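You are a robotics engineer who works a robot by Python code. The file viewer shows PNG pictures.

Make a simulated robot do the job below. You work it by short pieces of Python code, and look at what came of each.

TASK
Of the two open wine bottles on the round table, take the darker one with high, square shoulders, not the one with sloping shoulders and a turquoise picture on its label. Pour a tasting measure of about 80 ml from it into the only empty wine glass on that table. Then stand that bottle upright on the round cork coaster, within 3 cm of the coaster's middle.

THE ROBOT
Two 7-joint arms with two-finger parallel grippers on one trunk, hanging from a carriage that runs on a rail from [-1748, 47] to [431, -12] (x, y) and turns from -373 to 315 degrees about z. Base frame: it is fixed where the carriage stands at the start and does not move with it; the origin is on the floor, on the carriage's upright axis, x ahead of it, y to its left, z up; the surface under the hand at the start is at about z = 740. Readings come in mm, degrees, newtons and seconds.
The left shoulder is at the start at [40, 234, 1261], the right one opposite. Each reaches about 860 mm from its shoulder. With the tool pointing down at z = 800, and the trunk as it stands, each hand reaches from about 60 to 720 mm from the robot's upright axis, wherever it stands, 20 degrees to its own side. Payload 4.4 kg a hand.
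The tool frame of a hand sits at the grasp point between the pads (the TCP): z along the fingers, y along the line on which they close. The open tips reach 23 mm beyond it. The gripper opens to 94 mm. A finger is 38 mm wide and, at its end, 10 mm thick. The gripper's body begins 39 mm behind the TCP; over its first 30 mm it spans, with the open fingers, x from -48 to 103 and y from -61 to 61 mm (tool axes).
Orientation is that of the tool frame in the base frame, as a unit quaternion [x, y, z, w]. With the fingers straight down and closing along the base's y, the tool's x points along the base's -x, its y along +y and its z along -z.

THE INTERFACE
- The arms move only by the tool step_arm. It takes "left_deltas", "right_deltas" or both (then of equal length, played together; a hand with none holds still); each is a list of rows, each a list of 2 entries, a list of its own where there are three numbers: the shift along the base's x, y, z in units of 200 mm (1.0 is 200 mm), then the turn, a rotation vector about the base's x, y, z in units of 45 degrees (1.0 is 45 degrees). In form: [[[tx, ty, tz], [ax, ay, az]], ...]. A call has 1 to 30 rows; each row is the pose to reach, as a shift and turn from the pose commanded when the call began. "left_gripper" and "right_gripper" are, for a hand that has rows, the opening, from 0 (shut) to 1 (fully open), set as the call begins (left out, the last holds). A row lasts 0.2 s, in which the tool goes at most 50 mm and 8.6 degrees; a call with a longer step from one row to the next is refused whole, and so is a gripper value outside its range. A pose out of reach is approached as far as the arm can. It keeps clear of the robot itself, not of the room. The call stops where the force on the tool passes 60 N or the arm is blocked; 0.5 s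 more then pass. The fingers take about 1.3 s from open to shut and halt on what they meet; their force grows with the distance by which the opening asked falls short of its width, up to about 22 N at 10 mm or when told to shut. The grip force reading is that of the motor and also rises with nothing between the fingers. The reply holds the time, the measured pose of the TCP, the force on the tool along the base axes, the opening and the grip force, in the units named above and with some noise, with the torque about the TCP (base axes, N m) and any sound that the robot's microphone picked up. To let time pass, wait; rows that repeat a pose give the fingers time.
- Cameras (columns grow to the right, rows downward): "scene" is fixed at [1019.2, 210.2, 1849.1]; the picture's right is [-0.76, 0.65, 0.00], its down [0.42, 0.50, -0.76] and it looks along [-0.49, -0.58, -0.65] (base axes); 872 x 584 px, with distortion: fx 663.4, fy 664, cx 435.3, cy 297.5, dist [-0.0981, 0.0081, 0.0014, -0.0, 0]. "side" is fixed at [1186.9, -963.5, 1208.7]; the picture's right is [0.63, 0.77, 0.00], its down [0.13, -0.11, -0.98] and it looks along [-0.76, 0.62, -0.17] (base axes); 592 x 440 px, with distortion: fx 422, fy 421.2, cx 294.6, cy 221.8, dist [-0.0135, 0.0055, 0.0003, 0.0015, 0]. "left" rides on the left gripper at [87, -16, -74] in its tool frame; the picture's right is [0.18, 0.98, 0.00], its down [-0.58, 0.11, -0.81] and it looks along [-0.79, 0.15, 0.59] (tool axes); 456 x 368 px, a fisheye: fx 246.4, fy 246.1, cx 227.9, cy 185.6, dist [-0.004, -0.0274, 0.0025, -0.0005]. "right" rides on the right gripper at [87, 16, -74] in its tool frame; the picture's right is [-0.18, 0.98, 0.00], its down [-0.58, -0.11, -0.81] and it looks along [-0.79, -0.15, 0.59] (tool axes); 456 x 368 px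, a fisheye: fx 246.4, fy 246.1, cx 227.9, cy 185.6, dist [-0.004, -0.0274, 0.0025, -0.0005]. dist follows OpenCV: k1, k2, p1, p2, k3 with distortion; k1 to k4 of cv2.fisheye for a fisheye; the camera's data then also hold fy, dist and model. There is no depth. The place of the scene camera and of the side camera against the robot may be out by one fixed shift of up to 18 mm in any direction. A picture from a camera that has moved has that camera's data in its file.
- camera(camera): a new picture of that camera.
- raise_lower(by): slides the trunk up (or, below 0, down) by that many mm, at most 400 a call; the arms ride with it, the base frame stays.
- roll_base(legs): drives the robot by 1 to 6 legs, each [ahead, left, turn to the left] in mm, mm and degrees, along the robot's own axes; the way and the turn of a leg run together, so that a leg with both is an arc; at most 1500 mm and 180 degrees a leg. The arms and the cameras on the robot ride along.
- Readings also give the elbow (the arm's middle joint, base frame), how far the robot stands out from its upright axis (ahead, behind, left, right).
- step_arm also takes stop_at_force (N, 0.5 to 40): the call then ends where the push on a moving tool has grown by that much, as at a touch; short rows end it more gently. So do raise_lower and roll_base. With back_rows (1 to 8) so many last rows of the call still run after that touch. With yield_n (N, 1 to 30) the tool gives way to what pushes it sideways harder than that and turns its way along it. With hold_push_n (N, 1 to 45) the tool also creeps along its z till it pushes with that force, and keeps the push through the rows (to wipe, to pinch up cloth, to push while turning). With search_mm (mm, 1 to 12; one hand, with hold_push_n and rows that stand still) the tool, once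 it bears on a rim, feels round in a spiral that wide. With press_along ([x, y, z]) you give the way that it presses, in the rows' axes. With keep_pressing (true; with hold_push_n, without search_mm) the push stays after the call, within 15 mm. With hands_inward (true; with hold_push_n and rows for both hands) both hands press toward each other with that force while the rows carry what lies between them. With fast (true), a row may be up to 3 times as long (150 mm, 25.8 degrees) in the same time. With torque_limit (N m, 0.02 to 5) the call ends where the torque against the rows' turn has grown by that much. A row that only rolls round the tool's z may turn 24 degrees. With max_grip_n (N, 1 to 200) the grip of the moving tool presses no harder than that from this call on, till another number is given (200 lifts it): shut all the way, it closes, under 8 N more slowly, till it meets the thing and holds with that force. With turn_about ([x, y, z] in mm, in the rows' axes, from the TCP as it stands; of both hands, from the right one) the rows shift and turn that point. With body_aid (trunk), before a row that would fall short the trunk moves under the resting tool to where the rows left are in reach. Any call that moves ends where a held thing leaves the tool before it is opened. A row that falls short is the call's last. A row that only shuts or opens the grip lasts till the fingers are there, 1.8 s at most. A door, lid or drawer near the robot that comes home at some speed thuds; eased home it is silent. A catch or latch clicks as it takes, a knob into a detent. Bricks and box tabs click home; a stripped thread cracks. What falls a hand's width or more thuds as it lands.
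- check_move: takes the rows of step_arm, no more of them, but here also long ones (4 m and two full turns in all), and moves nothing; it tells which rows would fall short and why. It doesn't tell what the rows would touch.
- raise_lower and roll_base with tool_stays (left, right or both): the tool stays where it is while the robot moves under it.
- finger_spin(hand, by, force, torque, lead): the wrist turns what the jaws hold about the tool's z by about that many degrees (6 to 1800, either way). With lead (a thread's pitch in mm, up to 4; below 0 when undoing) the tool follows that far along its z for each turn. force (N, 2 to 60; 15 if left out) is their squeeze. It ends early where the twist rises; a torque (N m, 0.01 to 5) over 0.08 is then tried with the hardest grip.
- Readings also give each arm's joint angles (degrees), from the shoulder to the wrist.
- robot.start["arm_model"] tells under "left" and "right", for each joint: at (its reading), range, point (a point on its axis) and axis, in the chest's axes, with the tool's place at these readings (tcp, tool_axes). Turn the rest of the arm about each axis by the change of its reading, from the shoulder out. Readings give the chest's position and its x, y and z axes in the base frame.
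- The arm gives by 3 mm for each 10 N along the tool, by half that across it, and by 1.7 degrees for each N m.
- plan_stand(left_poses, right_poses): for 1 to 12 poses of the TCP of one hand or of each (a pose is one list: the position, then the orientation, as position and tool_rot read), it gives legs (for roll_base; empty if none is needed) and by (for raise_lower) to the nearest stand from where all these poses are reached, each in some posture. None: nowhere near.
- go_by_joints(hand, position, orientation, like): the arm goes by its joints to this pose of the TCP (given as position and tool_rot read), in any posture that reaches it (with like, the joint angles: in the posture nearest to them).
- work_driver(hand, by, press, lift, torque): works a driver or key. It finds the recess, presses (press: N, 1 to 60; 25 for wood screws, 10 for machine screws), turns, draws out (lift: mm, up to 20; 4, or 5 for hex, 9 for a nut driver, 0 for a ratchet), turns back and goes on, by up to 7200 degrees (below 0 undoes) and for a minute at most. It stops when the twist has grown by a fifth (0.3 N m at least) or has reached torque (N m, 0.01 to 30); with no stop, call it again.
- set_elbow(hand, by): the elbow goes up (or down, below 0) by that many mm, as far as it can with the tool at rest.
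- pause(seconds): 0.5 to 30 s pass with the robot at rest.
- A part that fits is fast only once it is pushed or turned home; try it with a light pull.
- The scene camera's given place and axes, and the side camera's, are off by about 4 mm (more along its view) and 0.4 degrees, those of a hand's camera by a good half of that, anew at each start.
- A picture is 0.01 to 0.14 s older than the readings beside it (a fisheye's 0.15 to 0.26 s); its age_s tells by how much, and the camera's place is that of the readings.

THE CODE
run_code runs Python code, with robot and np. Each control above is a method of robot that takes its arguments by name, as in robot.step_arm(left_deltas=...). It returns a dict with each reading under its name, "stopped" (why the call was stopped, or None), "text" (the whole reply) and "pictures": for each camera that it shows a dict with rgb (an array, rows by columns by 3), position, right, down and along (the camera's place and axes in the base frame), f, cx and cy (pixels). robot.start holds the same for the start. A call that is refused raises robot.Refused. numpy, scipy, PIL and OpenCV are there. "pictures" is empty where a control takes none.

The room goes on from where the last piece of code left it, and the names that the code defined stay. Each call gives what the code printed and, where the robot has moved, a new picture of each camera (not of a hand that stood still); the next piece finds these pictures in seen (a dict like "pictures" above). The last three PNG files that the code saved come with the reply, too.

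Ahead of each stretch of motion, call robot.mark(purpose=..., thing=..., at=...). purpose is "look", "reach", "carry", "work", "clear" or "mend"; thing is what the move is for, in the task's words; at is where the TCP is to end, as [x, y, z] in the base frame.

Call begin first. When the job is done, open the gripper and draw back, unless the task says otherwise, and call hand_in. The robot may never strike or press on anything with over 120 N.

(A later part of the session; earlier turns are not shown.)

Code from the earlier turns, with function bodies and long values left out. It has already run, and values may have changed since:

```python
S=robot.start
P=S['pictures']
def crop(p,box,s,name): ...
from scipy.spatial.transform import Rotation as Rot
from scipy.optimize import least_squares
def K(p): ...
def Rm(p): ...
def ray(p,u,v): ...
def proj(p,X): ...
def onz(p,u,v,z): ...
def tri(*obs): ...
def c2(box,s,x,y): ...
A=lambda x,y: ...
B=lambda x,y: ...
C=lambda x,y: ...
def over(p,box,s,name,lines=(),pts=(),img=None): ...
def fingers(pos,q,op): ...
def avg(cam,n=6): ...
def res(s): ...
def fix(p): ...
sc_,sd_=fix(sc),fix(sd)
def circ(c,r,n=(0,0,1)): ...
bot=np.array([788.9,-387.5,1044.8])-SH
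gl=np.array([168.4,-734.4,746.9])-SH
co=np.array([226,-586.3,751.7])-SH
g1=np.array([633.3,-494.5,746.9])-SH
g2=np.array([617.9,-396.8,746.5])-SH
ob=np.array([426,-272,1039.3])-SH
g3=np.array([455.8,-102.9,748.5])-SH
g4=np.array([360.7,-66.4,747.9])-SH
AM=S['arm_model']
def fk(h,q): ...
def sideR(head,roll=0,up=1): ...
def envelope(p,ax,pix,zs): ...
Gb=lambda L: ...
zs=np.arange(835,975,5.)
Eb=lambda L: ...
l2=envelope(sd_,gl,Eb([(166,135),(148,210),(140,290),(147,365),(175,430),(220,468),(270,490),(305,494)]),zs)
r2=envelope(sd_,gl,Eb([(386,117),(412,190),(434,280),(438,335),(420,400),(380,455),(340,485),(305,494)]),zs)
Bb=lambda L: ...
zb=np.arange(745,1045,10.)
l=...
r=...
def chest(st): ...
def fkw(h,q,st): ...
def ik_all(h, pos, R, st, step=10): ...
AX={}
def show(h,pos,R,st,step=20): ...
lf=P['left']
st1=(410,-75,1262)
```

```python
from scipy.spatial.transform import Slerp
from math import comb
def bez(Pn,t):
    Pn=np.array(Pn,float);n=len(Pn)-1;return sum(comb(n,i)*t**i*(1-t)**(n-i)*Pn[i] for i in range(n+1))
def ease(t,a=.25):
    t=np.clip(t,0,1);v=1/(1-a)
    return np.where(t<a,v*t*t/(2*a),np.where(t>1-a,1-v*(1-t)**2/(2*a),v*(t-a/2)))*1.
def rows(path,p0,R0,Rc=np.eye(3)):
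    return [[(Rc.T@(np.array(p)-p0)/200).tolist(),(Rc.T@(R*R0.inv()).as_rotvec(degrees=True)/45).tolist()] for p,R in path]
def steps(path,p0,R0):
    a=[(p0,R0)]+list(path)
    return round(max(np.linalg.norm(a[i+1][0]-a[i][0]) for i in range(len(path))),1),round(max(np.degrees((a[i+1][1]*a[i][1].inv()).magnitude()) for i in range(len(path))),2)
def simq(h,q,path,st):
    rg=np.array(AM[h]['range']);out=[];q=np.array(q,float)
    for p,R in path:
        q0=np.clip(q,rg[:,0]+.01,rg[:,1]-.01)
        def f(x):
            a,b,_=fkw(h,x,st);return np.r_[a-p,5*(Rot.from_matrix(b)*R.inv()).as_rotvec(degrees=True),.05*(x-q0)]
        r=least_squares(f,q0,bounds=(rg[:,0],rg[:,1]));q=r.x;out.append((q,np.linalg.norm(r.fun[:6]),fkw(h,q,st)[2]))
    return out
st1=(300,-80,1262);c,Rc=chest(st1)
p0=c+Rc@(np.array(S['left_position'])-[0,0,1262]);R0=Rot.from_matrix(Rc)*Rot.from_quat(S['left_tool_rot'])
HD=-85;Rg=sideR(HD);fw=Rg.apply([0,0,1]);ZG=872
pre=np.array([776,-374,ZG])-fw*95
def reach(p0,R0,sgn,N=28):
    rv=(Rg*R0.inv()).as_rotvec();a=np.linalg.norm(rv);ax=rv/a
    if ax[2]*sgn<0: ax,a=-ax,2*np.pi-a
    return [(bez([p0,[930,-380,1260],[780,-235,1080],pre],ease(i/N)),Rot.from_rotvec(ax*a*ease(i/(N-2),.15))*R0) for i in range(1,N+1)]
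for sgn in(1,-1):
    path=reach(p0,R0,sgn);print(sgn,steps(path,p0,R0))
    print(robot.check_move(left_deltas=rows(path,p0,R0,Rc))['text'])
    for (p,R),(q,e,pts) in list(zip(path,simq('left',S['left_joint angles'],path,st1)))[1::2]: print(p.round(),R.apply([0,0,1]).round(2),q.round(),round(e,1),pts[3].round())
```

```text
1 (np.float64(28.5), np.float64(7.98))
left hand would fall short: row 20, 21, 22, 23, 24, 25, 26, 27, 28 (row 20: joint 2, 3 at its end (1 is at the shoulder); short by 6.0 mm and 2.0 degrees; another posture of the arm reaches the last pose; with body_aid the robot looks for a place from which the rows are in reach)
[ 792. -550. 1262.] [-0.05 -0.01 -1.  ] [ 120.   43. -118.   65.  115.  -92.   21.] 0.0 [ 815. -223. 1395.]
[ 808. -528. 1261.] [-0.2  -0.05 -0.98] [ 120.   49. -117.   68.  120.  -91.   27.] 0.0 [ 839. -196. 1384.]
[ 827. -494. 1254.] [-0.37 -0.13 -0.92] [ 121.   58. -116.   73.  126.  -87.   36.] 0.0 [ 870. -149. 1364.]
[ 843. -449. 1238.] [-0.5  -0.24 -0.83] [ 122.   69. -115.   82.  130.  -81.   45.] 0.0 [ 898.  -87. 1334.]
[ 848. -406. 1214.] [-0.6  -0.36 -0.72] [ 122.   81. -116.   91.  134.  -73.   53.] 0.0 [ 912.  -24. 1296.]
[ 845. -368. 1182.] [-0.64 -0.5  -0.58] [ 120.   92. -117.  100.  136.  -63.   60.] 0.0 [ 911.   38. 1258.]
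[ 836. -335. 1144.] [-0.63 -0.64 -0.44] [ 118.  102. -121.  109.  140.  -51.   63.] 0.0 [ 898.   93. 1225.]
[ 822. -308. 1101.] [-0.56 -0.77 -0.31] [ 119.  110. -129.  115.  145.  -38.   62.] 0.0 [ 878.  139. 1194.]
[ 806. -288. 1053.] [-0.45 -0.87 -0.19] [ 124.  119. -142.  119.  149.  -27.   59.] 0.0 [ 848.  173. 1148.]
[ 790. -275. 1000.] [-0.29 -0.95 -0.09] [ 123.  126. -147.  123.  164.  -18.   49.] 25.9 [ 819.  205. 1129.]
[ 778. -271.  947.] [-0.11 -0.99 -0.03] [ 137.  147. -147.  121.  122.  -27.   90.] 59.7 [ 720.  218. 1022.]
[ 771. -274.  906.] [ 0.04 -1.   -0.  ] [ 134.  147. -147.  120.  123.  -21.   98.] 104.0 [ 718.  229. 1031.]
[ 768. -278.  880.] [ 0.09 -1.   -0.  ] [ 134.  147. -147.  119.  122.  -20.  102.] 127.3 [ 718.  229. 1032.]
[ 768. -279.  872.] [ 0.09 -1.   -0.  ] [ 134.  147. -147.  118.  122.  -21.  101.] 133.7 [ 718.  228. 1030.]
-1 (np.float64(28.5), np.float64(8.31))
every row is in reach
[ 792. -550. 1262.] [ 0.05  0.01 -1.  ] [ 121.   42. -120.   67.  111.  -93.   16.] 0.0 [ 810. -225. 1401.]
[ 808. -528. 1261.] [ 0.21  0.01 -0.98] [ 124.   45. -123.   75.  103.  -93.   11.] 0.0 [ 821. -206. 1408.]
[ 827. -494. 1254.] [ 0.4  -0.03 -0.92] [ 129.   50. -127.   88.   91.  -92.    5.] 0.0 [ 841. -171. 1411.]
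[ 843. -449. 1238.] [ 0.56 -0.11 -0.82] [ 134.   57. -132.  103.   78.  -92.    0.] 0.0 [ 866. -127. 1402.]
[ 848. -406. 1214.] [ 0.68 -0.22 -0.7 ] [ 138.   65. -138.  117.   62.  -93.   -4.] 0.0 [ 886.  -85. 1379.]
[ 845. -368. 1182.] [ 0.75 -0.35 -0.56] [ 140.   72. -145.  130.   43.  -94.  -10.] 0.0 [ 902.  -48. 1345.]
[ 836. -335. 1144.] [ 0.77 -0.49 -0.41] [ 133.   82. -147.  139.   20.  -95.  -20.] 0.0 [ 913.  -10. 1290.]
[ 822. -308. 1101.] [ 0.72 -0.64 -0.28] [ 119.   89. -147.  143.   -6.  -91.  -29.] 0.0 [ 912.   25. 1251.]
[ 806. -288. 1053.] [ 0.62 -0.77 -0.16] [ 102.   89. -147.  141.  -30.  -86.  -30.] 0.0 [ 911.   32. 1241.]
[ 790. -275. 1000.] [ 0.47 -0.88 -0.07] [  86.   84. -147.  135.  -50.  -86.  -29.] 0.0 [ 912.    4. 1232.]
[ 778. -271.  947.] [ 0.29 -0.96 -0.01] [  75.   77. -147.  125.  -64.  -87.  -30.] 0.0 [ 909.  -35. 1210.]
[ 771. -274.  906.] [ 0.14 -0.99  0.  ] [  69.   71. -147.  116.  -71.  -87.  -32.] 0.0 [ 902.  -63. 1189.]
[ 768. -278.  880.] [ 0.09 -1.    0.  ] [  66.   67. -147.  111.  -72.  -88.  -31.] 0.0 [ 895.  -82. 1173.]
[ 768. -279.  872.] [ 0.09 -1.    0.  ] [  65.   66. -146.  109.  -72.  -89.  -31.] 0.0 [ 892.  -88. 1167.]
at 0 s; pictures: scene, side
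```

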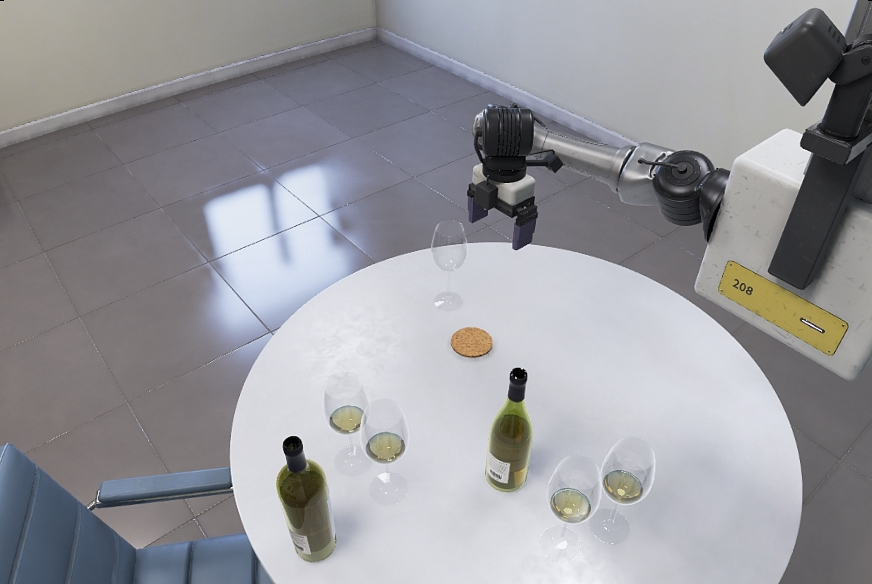

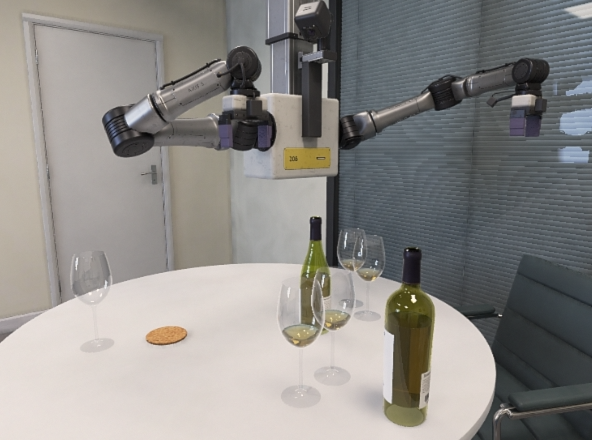

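```python
robot.mark(purpose="reach",thing="darker wine bottle with high, square shoulders",at=[775,-368,872])
r=robot.roll_base(legs=[[300,-8,0],[0,0,-80]]);print(r['text'])
```

```text
t: 5.5
left_position: [796.7, -549.0, 1262.1]
left_tool_rot: [0.636, 0.772, 0.0, 0.0]
left_force: [0.6, 0.2, 0.6]
left_wrist_torque: [0.01, -0.02, 0.01]
left_opening: 93.8
left_gripper_force: 0.0
left_joint angles: [119.9, 41.0, -118.8, 64.5, 113.3, -92.5, 18.4]
left_elbow: [811.8, -221.2, 1397.8]
right_position: [-31.9, -405.4, 1230.8]
right_tool_rot: [0.635, 0.773, 0.0, 0.0]
right_force: [-0.2, 0.2, 0.6]
right_wrist_torque: [0.01, 0.03, 0.0]
right_opening: 94.0
right_gripper_force: 0.1
right_joint angles: [57.3, 81.6, -28.4, 129.5, 105.9, -115.2, 48.9]
right_elbow: [-268.0, -232.4, 1248.0]
trunk travel left (down, up): [-398.0, 372.0]
robot x, y, heading: [301.6, -10.9, -79.2]
stands out: [674.0, 94.0, 538.0, 679.0]
chest position: [300.7, -8.3, 1262.0]
chest axes: [[0.1911, -0.9816, 0.0], [0.9816, 0.1911, 0.0002], [-0.0002, 0.0, 1.0]]
at 6 s; pictures: scene, right, left, side
```

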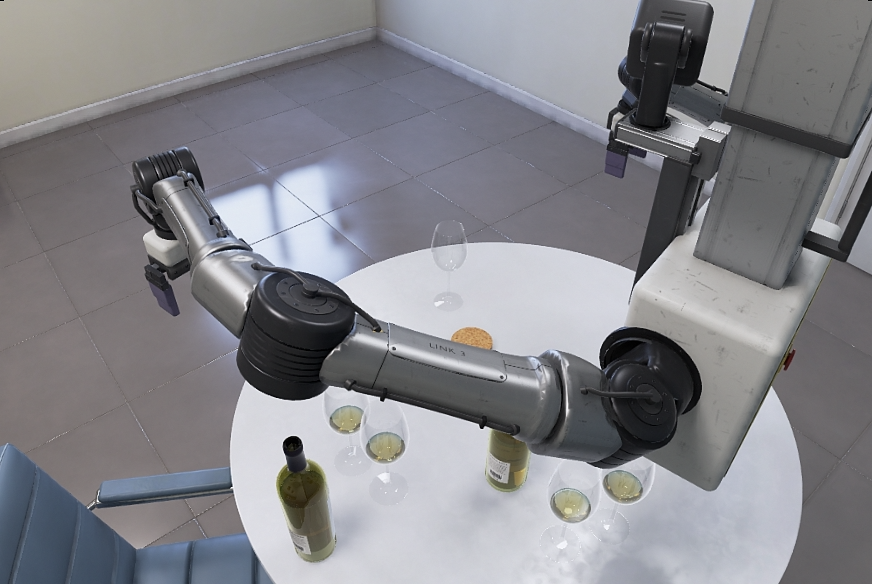

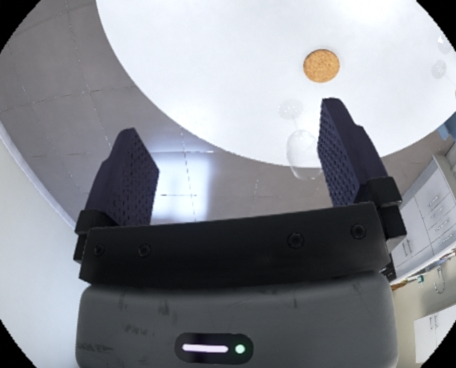

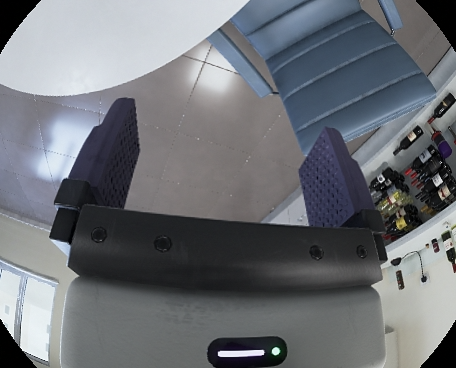

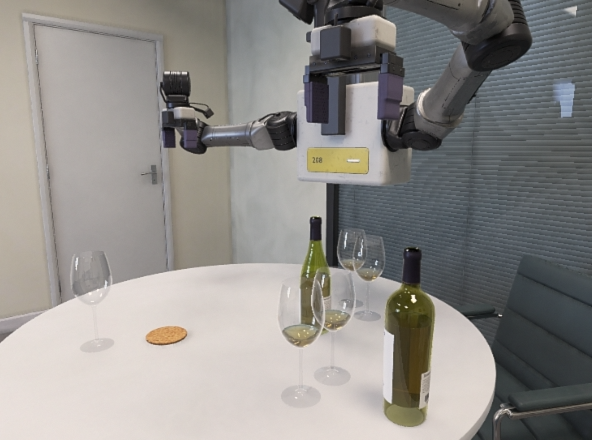

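```python
r1=r
sc1,sd1,rh1=fix(avg('scene')),fix(avg('side')),avg('right')
Ll=fingers(np.array(r['left_position']),r['left_tool_rot'],94);Lr=fingers(np.array(r['right_position']),r['right_tool_rot'],94)
over(sc1,(130,240,210,330),9,'a.png',Ll)
over(sd1,(150,50,420,160),5,'b.png',Ll+Lr)
over(rh1,(260,35,360,190),7,'c.png',[circ([co[0],co[1],748],47),circ([gl[0],gl[1],744],37),circ([gl[0],gl[1],969],33)])
```

```text
at 6 s; pictures: a.png, b.png, c.png
```

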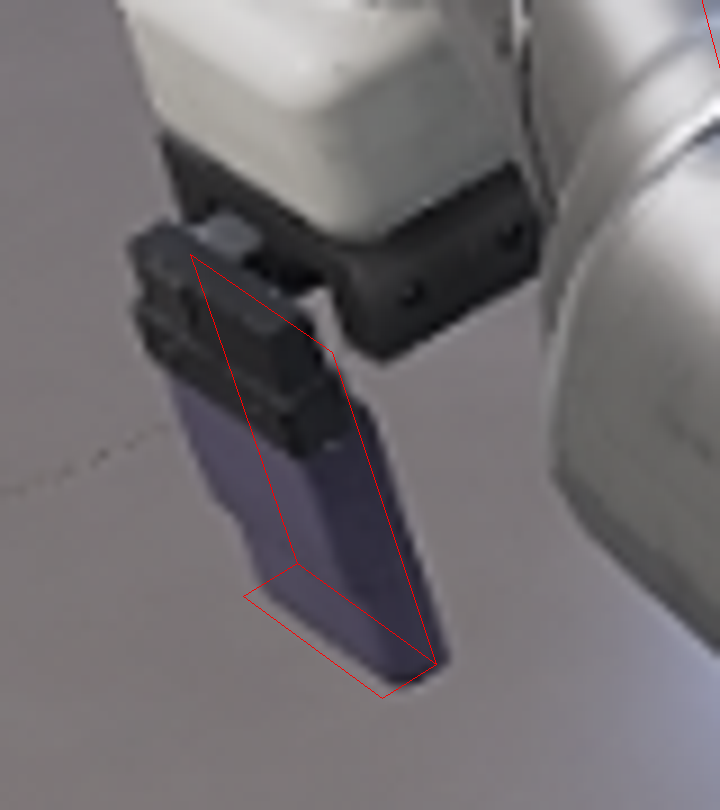

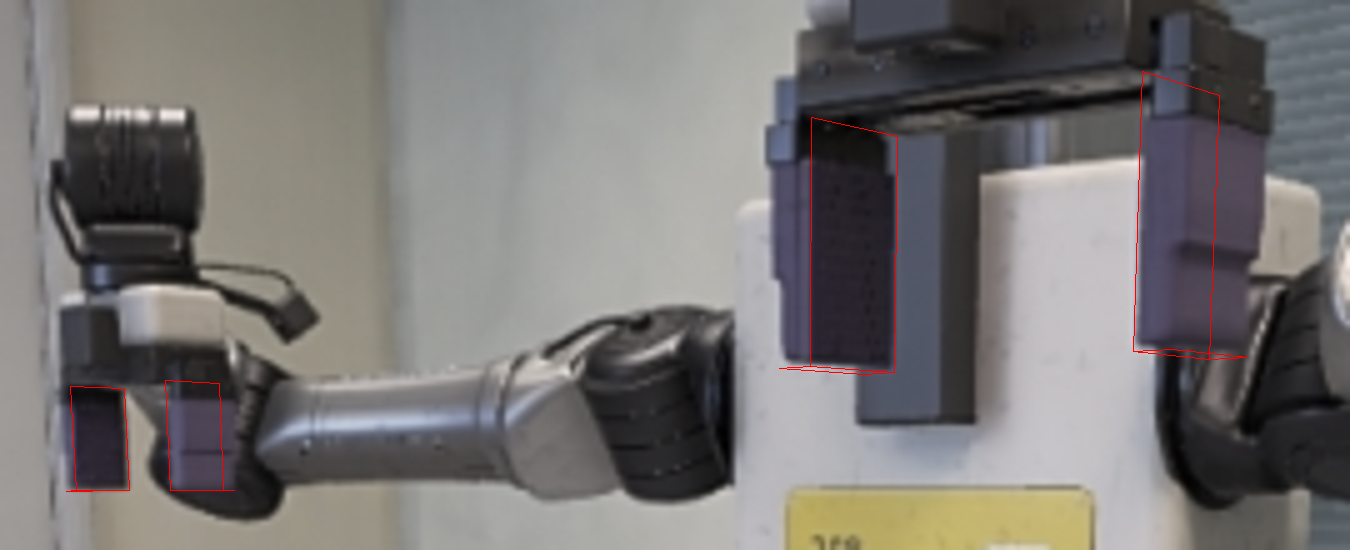

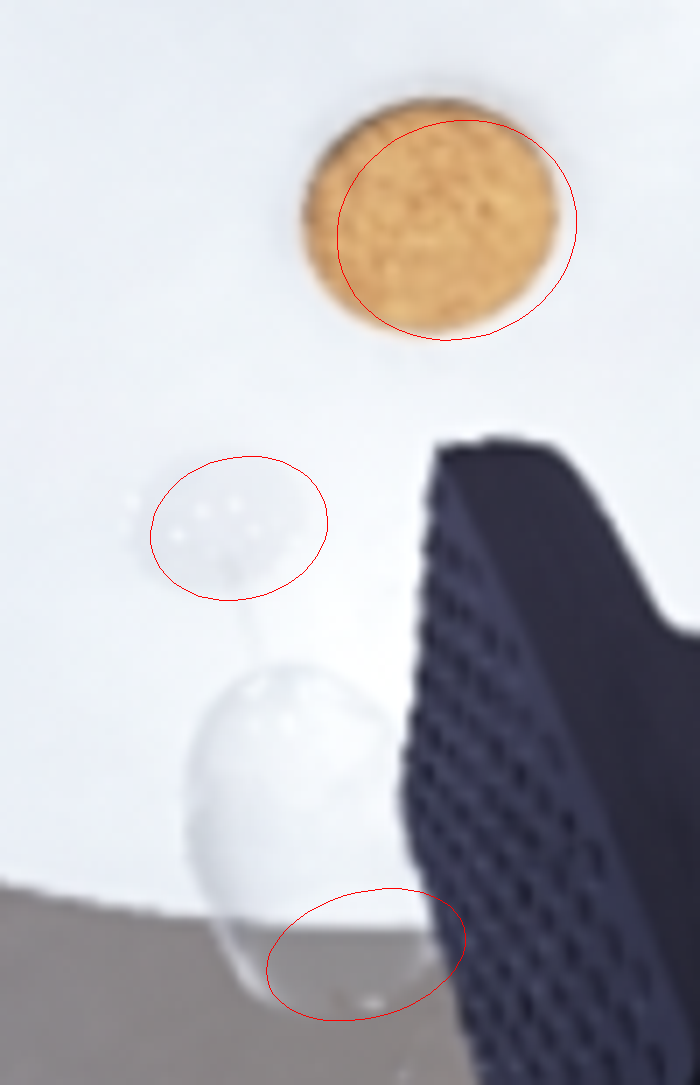

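```python
def boxpts(x,y,z,n=5): return np.array(np.meshgrid(np.linspace(*x,n),np.linspace(*y,n),np.linspace(*z,n))).reshape(3,-1).T
HP=np.r_[boxpts((-19,19),(47,61),(-39,23)),boxpts((-19,19),(-61,-47),(-39,23)),boxpts((-48,30),(-61,61),(-100,-39)),boxpts((30,108),(-38,8),(-100,-55)),boxpts((-45,45),(-45,45),(-205,-100))]
OBS={'bot':[(bot,41,965),(bot,16,1044)],'ob':[(ob,42,950),(ob,20,1040)],**{k:[(g,44,971)] for k,g in dict(g1=g1,g2=g2,g3=g3,g4=g4,gl=gl).items()}}
def dist(X,k): return min(np.hypot(np.maximum(np.hypot(X[:,0]-c[0],X[:,1]-c[1])-r,0),np.maximum(X[:,2]-h,0)).min() for c,r,h in OBS[k])
def clear(path,pts=HP): return {k:round(min(dist(R.apply(pts)+p,k) for p,R in path)) for k in OBS}
def pose(r): return np.array(r['left_position']),Rot.from_quat(r['left_tool_rot'])
p0,R0=pose(r1)
path=reach(p0,R0,-1);cl=clear(path);print(steps(path,p0,R0),cl)
rw=rows(path,p0,R0);t=robot.check_move(left_deltas=rw)['text'];print(t)
if t.startswith('every') and min(cl.values())>30:
    robot.mark(purpose="reach",thing="darker wine bottle with high, square shoulders",at=[775,-368,872])
    r=robot.step_arm(left_deltas=rw,left_gripper=1);print(r['text']);r2=r
```

```text
(np.float64(28.5), np.float64(8.34)) {'bot': 25, 'ob': 216, 'g1': 150, 'g2': 84, 'g3': 157, 'g4': 257, 'gl': 620}
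every row is in reach
at 6 s; pictures: scene, side
```

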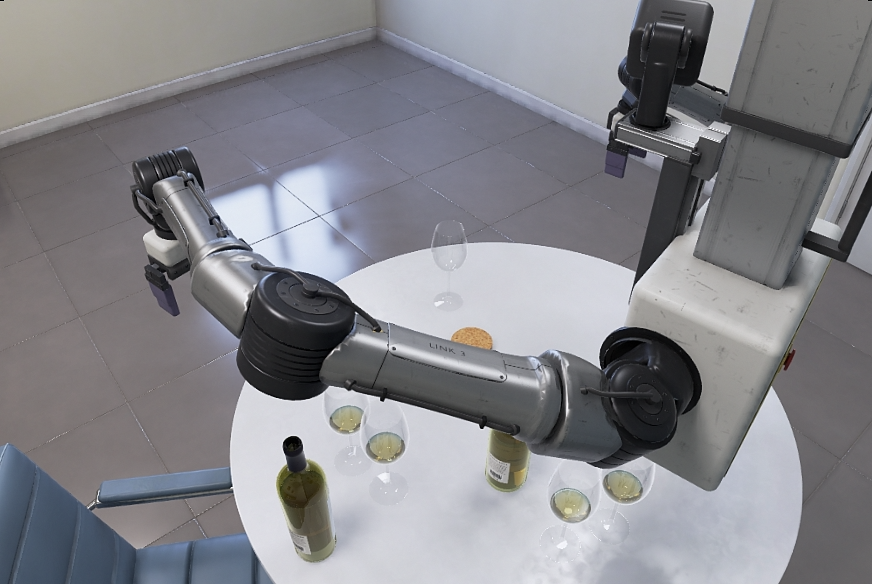

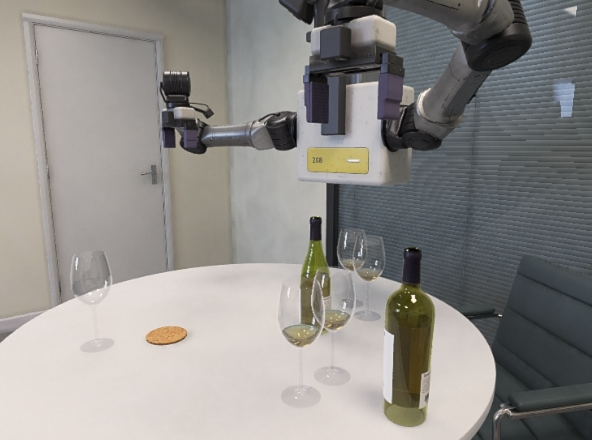

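```python
pre=np.array([776,-374,ZG])-fw*100
def reach(p0,R0,sgn,N=29):
    rv=(Rg*R0.inv()).as_rotvec();a=np.linalg.norm(rv);ax=rv/a
    if ax[2]*sgn<0: ax,a=-ax,2*np.pi-a
    return [(bez([p0,[950,-380,1270],[805,-205,1080],pre],ease(i/N)),Rot.from_rotvec(ax*a*ease(i/(N-3),.15))*R0) for i in range(1,N+1)]
path=reach(p0,R0,-1);cl=clear(path);print(steps(path,p0,R0),cl)
print([clear([x])['bot'] for x in path])
rw=rows(path,p0,R0);t=robot.check_move(left_deltas=rw)['text'];print(t)
if t.startswith('every') and min(cl.values())>35:
    robot.mark(purpose="reach",thing="darker wine bottle with high, square shoulders",at=[775,-368,872])
    r=robot.step_arm(left_deltas=rw,left_gripper=1);print(r['text']);r2=r
```

```text
(np.float64(28.3), np.float64(8.34)) {'bot': 35, 'ob': 241, 'g1': 155, 'g2': 87, 'g3': 177, 'g4': 275, 'gl': 620}
[243, 239, 230, 215, 199, 184, 170, 158, 142, 127, 116, 108, 93, 88, 86, 80, 71, 48, 35, 44, 41, 41, 47, 50, 52, 51, 50, 49, 49]
left hand would fall short: row 25 (row 25: joint 5 at its end (1 is at the shoulder); short by 5.0 mm and 96.0 degrees; another posture of the arm reaches the last pose; with body_aid the robot looks for a place from which the rows are in reach)
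at 6 s; pictures: scene, side
```

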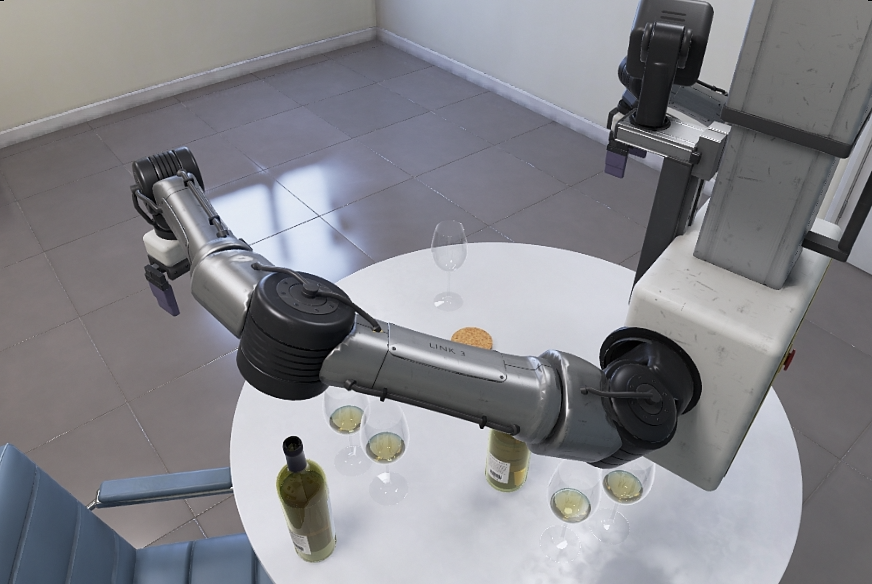

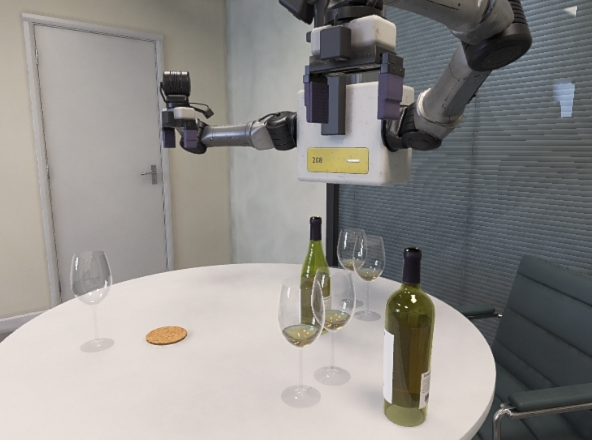

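```python
print(np.round([x[1] for x in rw[22:]],2))
def reach(p0,R0,sgn,N=29):
    rv=(Rg*R0.inv()).as_rotvec();a=np.linalg.norm(rv);ax=rv/a
    if ax[2]*sgn<0: ax,a=-ax,2*np.pi-a
    a=np.radians(179)
    return [(bez([p0,[960,-370,1275],[810,-205,1085],pre],ease(i/N)),Rot.from_rotvec(ax*a*ease(i/(N-3),.15))*R0) for i in range(1,N+1)]
path=reach(p0,R0,-1);cl=clear(path);print(steps(path,p0,R0),cl)
rw=rows(path,p0,R0);t=robot.check_move(left_deltas=rw)['text'];print(t)
if t.startswith('every') and min(cl.values())>=35:
    robot.mark(purpose="reach",thing="darker wine bottle with high, square shoulders",at=[775,-368,872])
    r=robot.step_arm(left_deltas=rw,left_gripper=1);print(r['text']);r2=r
```

```text
[[ 0.38 -2.72 -2.74]
 [ 0.39 -2.8  -2.83]
 [-0.39  2.75  2.78]
 [-0.39  2.74  2.76]
 [-0.39  2.74  2.76]
 [-0.39  2.74  2.76]
 [-0.39  2.74  2.76]]
(np.float64(28.9), np.float64(8.1)) {'bot': 38, 'ob': 242, 'g1': 152, 'g2': 85, 'g3': 174, 'g4': 272, 'gl': 620}
every row is in reach
t: 11.5
left_position: [767.8, -274.6, 873.5]
left_tool_rot: [0.551, -0.44, 0.522, 0.479]
left_force: [-0.1, 0.9, 0.3]
left_wrist_torque: [0.01, 0.01, -0.01]
left_opening: 93.8
left_gripper_force: 0.2
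left_joint angles: [49.6, 70.5, -125.2, 110.2, -73.7, -82.5, -31.7]
left_elbow: [894.3, -39.1, 1150.6]
right_position: [-32.3, -405.3, 1230.9]
right_tool_rot: [0.635, 0.773, 0.0, 0.0]
right_force: [0.4, 0.1, 0.5]
right_wrist_torque: [0.04, -0.01, 0.01]
right_opening: 94.0
right_gripper_force: 0.2
right_joint angles: [57.3, 81.6, -28.4, 129.5, 105.9, -115.2, 48.9]
right_elbow: [-268.0, -232.4, 1248.0]
left joints allow a turn about the tool's z of: [140.0, -200.0]
trunk travel left (down, up): [-398.0, 372.0]
robot x, y, heading: [301.6, -10.9, -79.2]
stands out: [382.0, 94.0, 656.0, 679.0]
chest position: [300.4, -8.3, 1261.9]
chest axes: [[0.1908, -0.9816, 0.0], [0.9816, 0.1908, -0.0001], [0.0001, 0.0001, 1.0]]
at 12 s; pictures: scene, left, side
```

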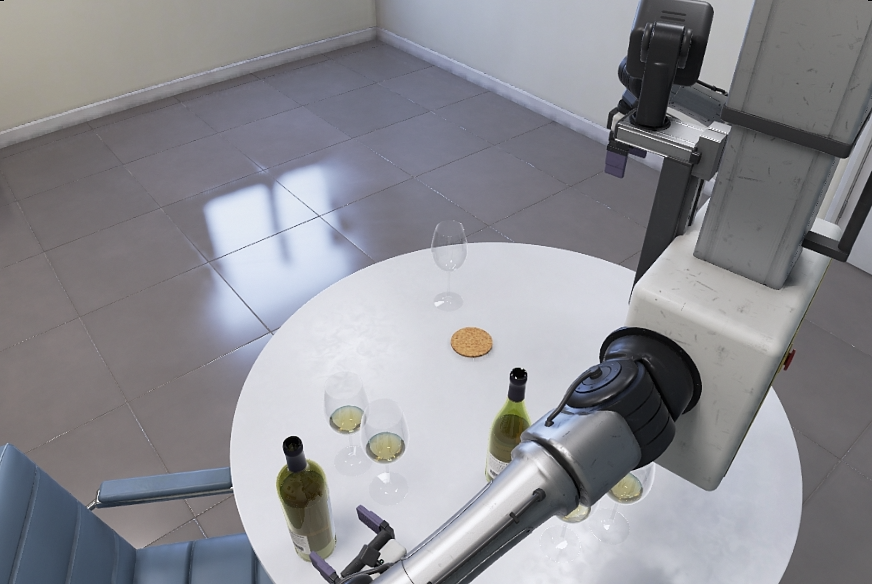

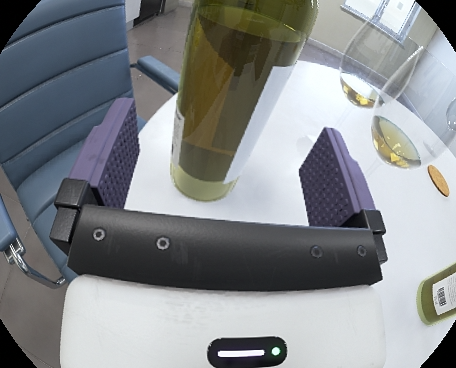

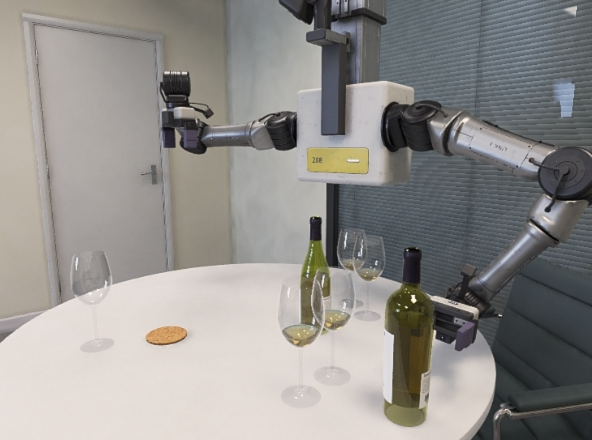

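```python
cmd=path[-1]
sc2,sd2,lf2=fix(avg('scene')),fix(avg('side')),avg('left')
Ll=fingers(np.array(r['left_position']),r['left_tool_rot'],94)
BP=[(746,35),(755,37.6),(780,38.7),(820,39.8),(872,40.5),(921,40.9)]
Lb=[circ([bot[0],bot[1],z],rr) for z,rr in BP]
Lg=[circ([g[0],g[1],875],34) for g in(g1,g2)]+[circ([co[0],co[1],750],49),circ([ob[0],ob[1],746],38)]
over(lf2,(40,0,456,340),3,'a.png',Ll+Lb+Lg)
over(sc2,(270,480,410,584),7,'b.png',Ll)
over(sd2,(400,280,500,370),9,'c.png',Ll)
```

```text
at 12 s; pictures: a.png, b.png, c.png
```

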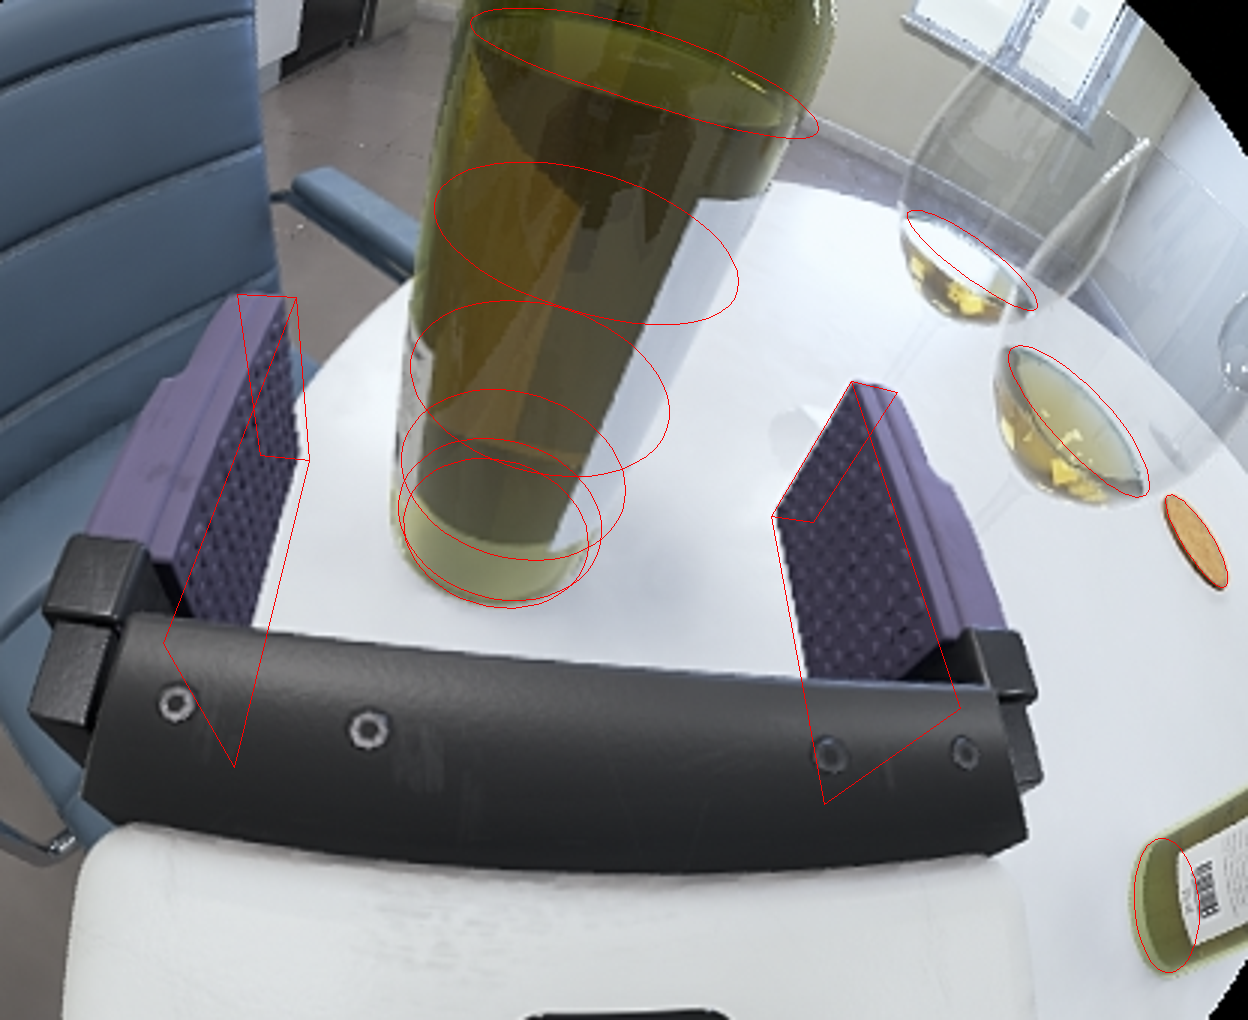

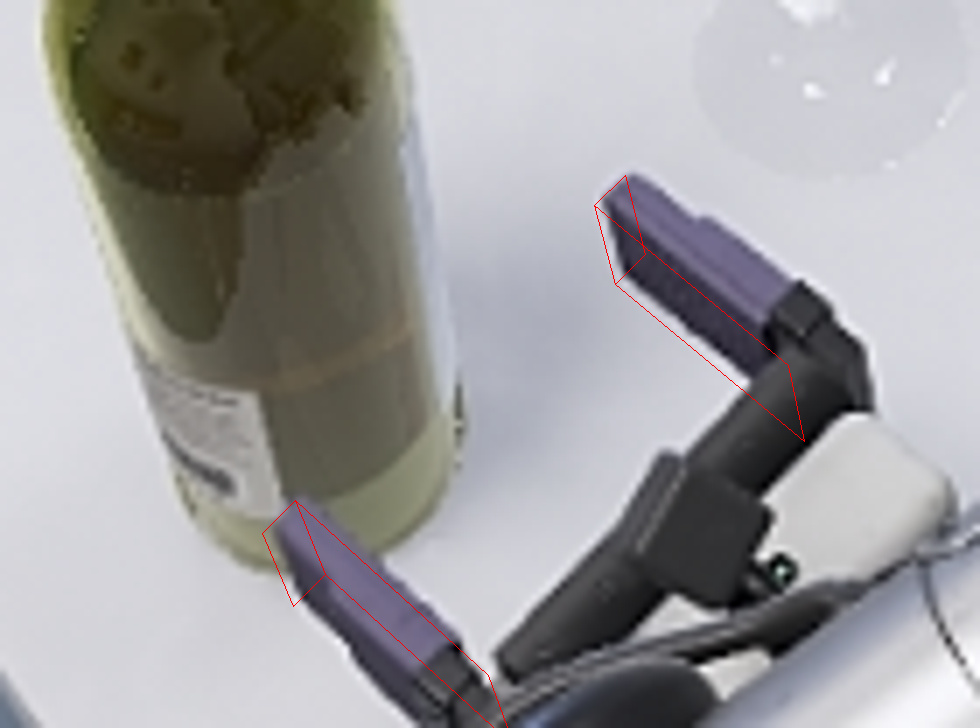

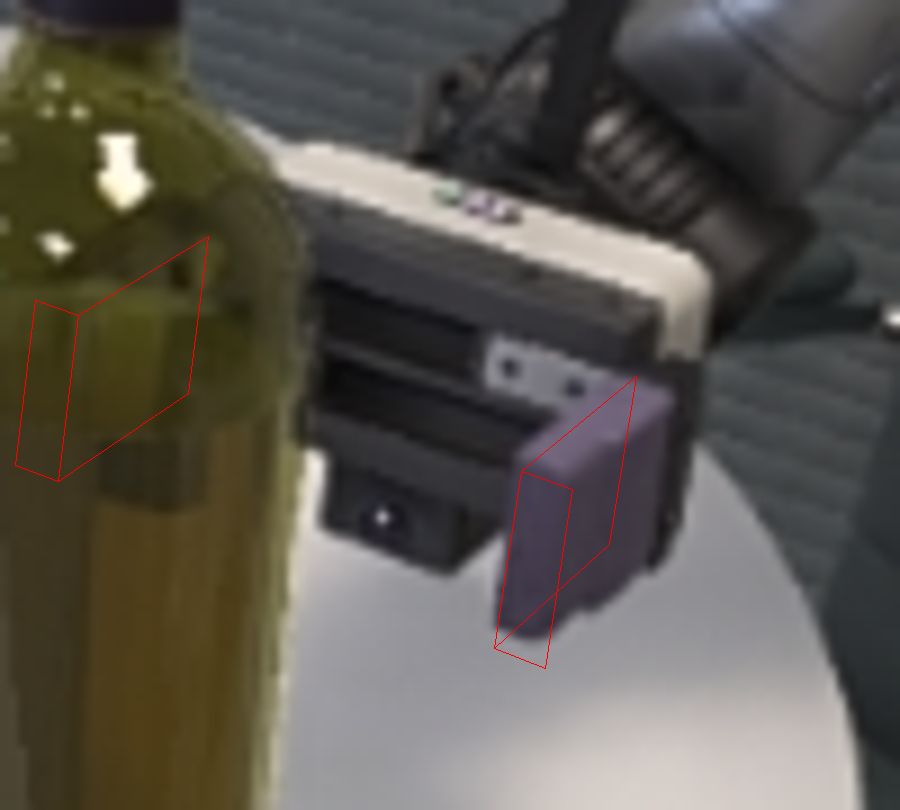

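```python
def line(a,b,N,e=.3):
    sl=Slerp([0,1],Rot.concatenate([a[1],b[1]]))
    return [(a[0]+(np.array(b[0])-a[0])*ease(i/N,e),sl(float(np.clip(ease(i/N,e),0,1)))) for i in range(1,N+1)]
def go(path,**k):
    global cmd
    r=robot.step_arm(left_deltas=rows(path,*cmd),**k)
    cmd=path[-1] if not r['stopped'] else pose(r)
    return r
def brief(r): print('\n'.join(l for l in r['text'].split('\n') if not l.startswith(('right_','chest ax','stands','trunk tr'))))
OFF=6
gp=np.array([776.3,-373.6,867])-fw*OFF
robot.mark(purpose="reach",thing="darker wine bottle with high, square shoulders",at=gp.tolist())
r=go(line(cmd,(gp,Rg),7));brief(r)
if not r['stopped'] and np.linalg.norm(r['left_force'])<3:
    r=go([cmd],left_gripper=0);brief(r);r3=r
```

```text
t: 13.4
left_position: [776.8, -366.9, 867.6]
left_tool_rot: [0.522, -0.476, 0.521, 0.479]
left_force: [0.2, -0.1, 0.2]
left_wrist_torque: [-0.03, 0.05, 0.0]
left_opening: 93.8
left_gripper_force: 0.1
left_joint angles: [54.3, 64.8, -120.0, 100.7, -70.4, -70.9, -31.7]
left_elbow: [883.5, -78.3, 1143.1]
left joints allow a turn about the tool's z of: [140.0, -200.0]
robot x, y, heading: [301.6, -10.9, -79.2]
chest position: [300.5, -8.2, 1261.9]
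t: 14.6
left_position: [776.1, -368.2, 869.1]
left_tool_rot: [0.523, -0.477, 0.522, 0.476]
left_force: [2.3, 0.5, -0.2]
left_mean force: [1.03, 0.13, -0.12]
left_wrist_torque: [-0.12, 0.06, 0.0]
left_opening: 79.4
left_gripper_force: 23.0
left_joint angles: [54.4, 64.9, -119.9, 100.9, -70.1, -70.8, -32.1]
left_elbow: [885.9, -75.9, 1141.2]
left joints allow a turn about the tool's z of: [140.0, -200.0]
robot x, y, heading: [301.6, -10.9, -79.2]
chest position: [300.8, -8.2, 1261.9]
at 15 s; pictures: scene, left, side
```

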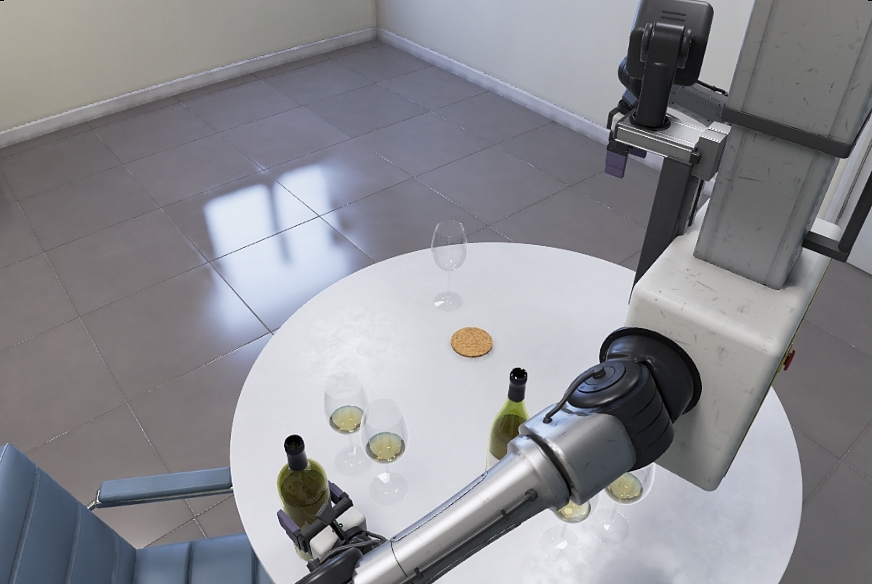

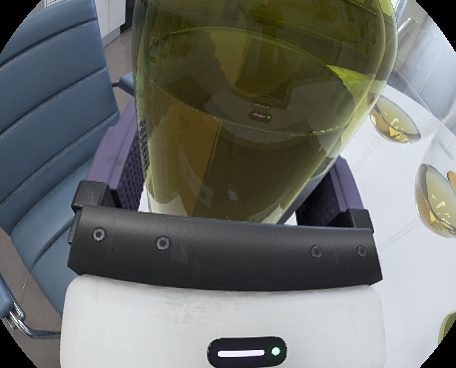

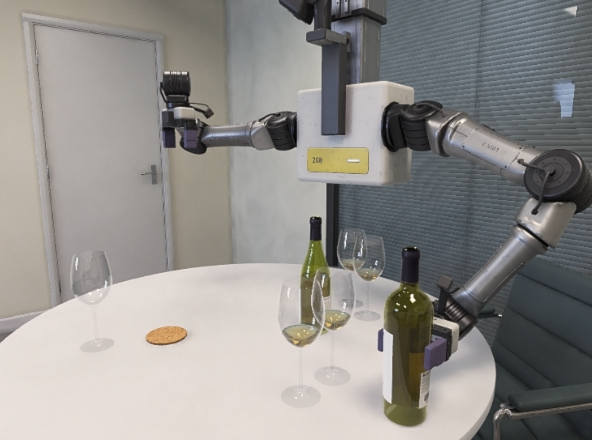

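```python
lf3=seen['left']
up=np.array([780,-540,1160.]);N=16
path=[(bez([cmd[0],cmd[0]+[0,0,170],[780,-420,1150],up],ease(i/N,.35)),Rg) for i in range(1,N+1)]
cl=clear(path);print(steps(path,*cmd),cl)
t=robot.check_move(left_deltas=rows(path,*cmd))['text'];print(t)
if t.startswith('every'):
    robot.mark(purpose="carry",thing="darker wine bottle, to the empty wine glass",at=[0,-714,930])
    r=go(path);brief(r);r4=r
```

```text
(np.float64(39.1), np.float64(0.0)) {'bot': 0, 'ob': 252, 'g1': 78, 'g2': 66, 'g3': 237, 'g4': 339, 'gl': 568}
every row is in reach
t: 18.7
left_position: [780.1, -539.0, 1160.4]
left_tool_rot: [0.523, -0.478, 0.52, 0.476]
left_force: [0.0, -0.6, -12.4]
left_wrist_torque: [0.11, -0.04, 0.02]
left_opening: 79.4
left_gripper_force: 22.6
left_joint angles: [88.1, 69.5, -104.4, 110.8, -25.3, -38.7, -66.2]
left_elbow: [903.6, -96.1, 1251.0]
left joints allow a turn about the tool's z of: [130.0, -360.0]
robot x, y, heading: [301.6, -10.9, -79.2]
chest position: [300.0, -7.9, 1261.0]
at 19 s; pictures: scene, left, side
```

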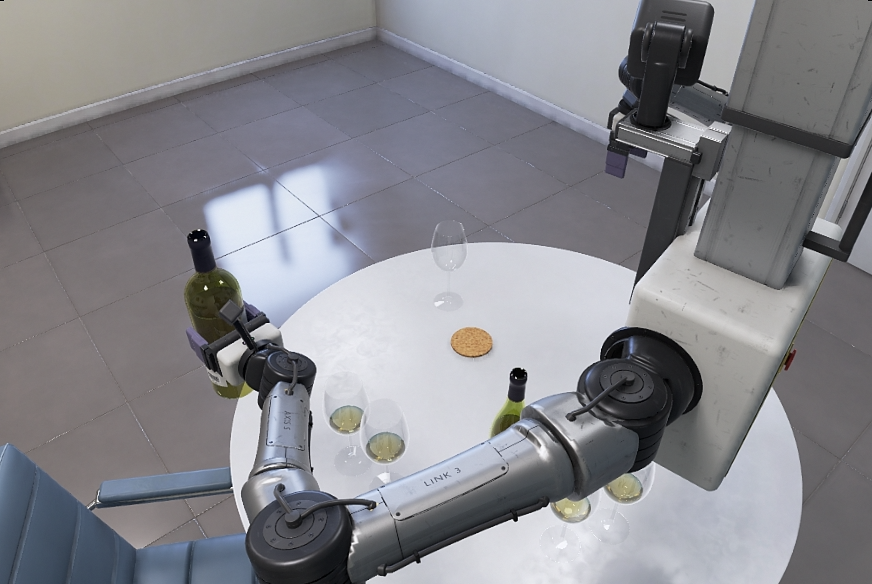

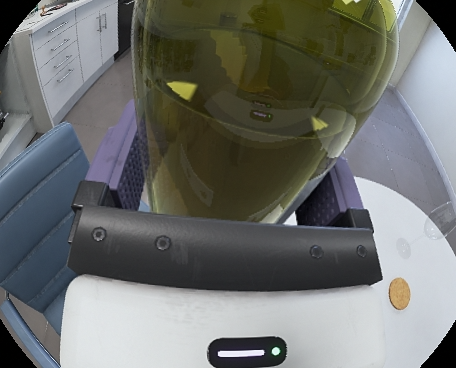

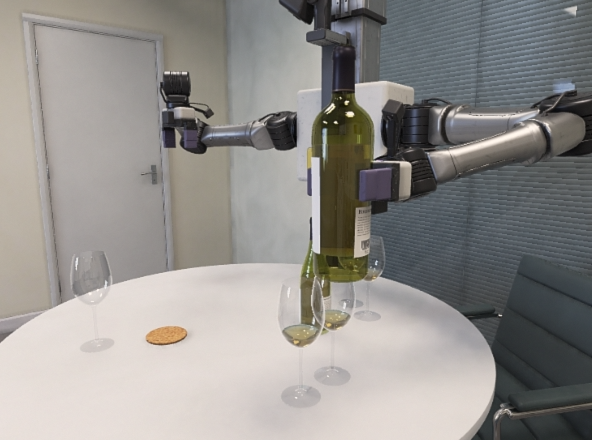

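```python
sc4,sd4,lf4=fix(avg('scene')),fix(avg('side')),avg('left')
p,R=pose(r4)
m,e=tri((sc4,197.5,236.3),(sd4,344,48));print(m,e,R.inv().apply(m-p))
MO=np.array([172.,0,6])
PROF=[(3,35),(12,37.6),(37,38.7),(77,39.8),(129,40.5),(178,40.9),(202,39.3),(212,35.8),(222,27.4),(232,18.3),(242,15),(270,14.2),(292,15.1),(300,14)]
def botlines(p,R,sel=None): return [R.apply(circ(MO+[h-300,0,0],rr,(1,0,0.0)))+p for h,rr in PROF if sel is None or h in sel]
over(sd4,(290,35,410,290),4,'a.png',botlines(p,R,(3,129,202,300)))
over(sc4,(160,215,290,410),5,'b.png',botlines(p,R,(3,129,202,300)))
print('walls',onz(sc_,377,37,0).round(),onz(sc_,600,143,0).round())
st2=(-300,-79,1262)
show('left',[-20,-730,970],sideR(-85,-80),st2);show('left',[-15,-714,960],sideR(-90,-75),st2);show('left',[210,-567,875],sideR(-70),st2)
```

```text
[ 777.2 -542.1 1331.4] [np.float64(1.3), np.float64(1.3)] [171.00958459   3.29710447   1.96750615]
walls [-2146. -4190.     0.] [-2058. -1847.     0.]
-- left [ -20 -730  970] (-300, -79, 1262)
40 [ 45.  10. -43.  54. -64. -21.  -0.] elb [  35. -252. 1015.] 0.1
60 [ 52.  15. -63.  54. -57. -29.  11.] elb [  65. -266. 1046.] 0.1
60 [  52.   15.  -63.   54.  123.   29. -169.] elb [  65. -266. 1046.] 0.1
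80 [ 60.  18. -83.  54. -48. -37.  22.] elb [  81. -285. 1084.] 0.1
80 [  60.   18.  -83.   54.  132.   37. -158.] elb [  81. -285. 1084.] 0.1
100 [  69.   17. -104.   54.  -39.  -44.   33.] elb [  82. -305. 1125.] 0.1
100 [  69.   17. -104.   54.  141.   44. -147.] elb [  82. -305. 1125.] 0.1
120 [  77.   14. -124.   54.  -29.  -49.   44.] elb [  68. -325. 1163.] 0.1
120 [  77.   14. -124.   54.  151.   49. -136.] elb [  68. -325. 1163.] 0.1
140 [  83.    8. -144.   54.  -19.  -53.   55.] elb [  39. -342. 1194.] 0.0
140 [  83.    8. -144.   54.  161.   53. -125.] elb [  39. -342. 1194.] 0.1
-- left [ -15 -714  960] (-300, -79, 1262)
40 [ 42.  13. -42.  58. -67. -15.  -3.] elb [  50. -234. 1003.] 0.1
60 [ 49.  18. -61.  58. -62. -24.  10.] elb [  83. -249. 1036.] 0.1
60 [  49.   18.  -61.   58.  118.   24. -170.] elb [  83. -249. 1036.] 0.1
80 [ 58.  21. -82.  58. -55. -33.  21.] elb [ 101. -270. 1077.] 0.1
80 [  58.   21.  -82.   58.  125.   33. -159.] elb [ 101. -270. 1077.] 0.1
100 [  68.   21. -104.   58.  -46.  -41.   32.] elb [ 103. -293. 1120.] 0.1
100 [  68.   21. -104.   58.  134.   41. -148.] elb [ 103. -293. 1120.] 0.1
120 [  77.   17. -124.   58.  -37.  -48.   43.] elb [  88. -316. 1161.] 0.1
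120 [  77.   17. -124.   58.  143.   48. -137.] elb [  88. -316. 1161.] 0.1
140 [  83.   11. -144.   58.  -27.  -53.   54.] elb [  58. -336. 1194.] 0.0
140 [  83.   11. -144.   58.  153.   53. -126.] elb [  58. -336. 1194.] 0.1
-- left [ 210 -567  875] (-300, -79, 1262)
40 [ 20.  26. -20.  68. -88. -18. -61.] elb [116. -99. 951.] 0.1
40 [ 20.  26. -20.  68.  92.  18. 119.] elb [116. -99. 951.] 0.1
60 [ 26.  35. -40.  68. -75. -30. -56.] elb [ 162. -107.  986.] 0.1
60 [ 26.  35. -40.  68. 105.  30. 124.] elb [ 162. -107.  986.] 0.1
80 [ 36.  41. -63.  68. -65. -41. -50.] elb [ 195. -129. 1028.] 0.1
80 [ 36.  41. -63.  68. 115.  41. 130.] elb [ 195. -129. 1028.] 0.1
100 [ 50.  44. -90.  68. -55. -51. -41.] elb [ 212. -162. 1074.] 0.1
100 [ 50.  44. -90.  68. 125.  51. 139.] elb [ 212. -162. 1074.] 0.1
120 [  64.   41. -116.   68.  -44.  -60.  -32.] elb [ 210. -201. 1116.] 0.0
120 [  64.   41. -116.   68.  136.   60.  148.] elb [ 210. -201. 1116.] 0.1
140 [  74.   35. -140.   68.  -32.  -67.  -21.] elb [ 189. -243. 1151.] 0.0
140 [  74.   35. -140.   68.  148.   67.  159.] elb [ 189. -243. 1151.] 0.1
at 19 s; pictures: a.png, b.png
```

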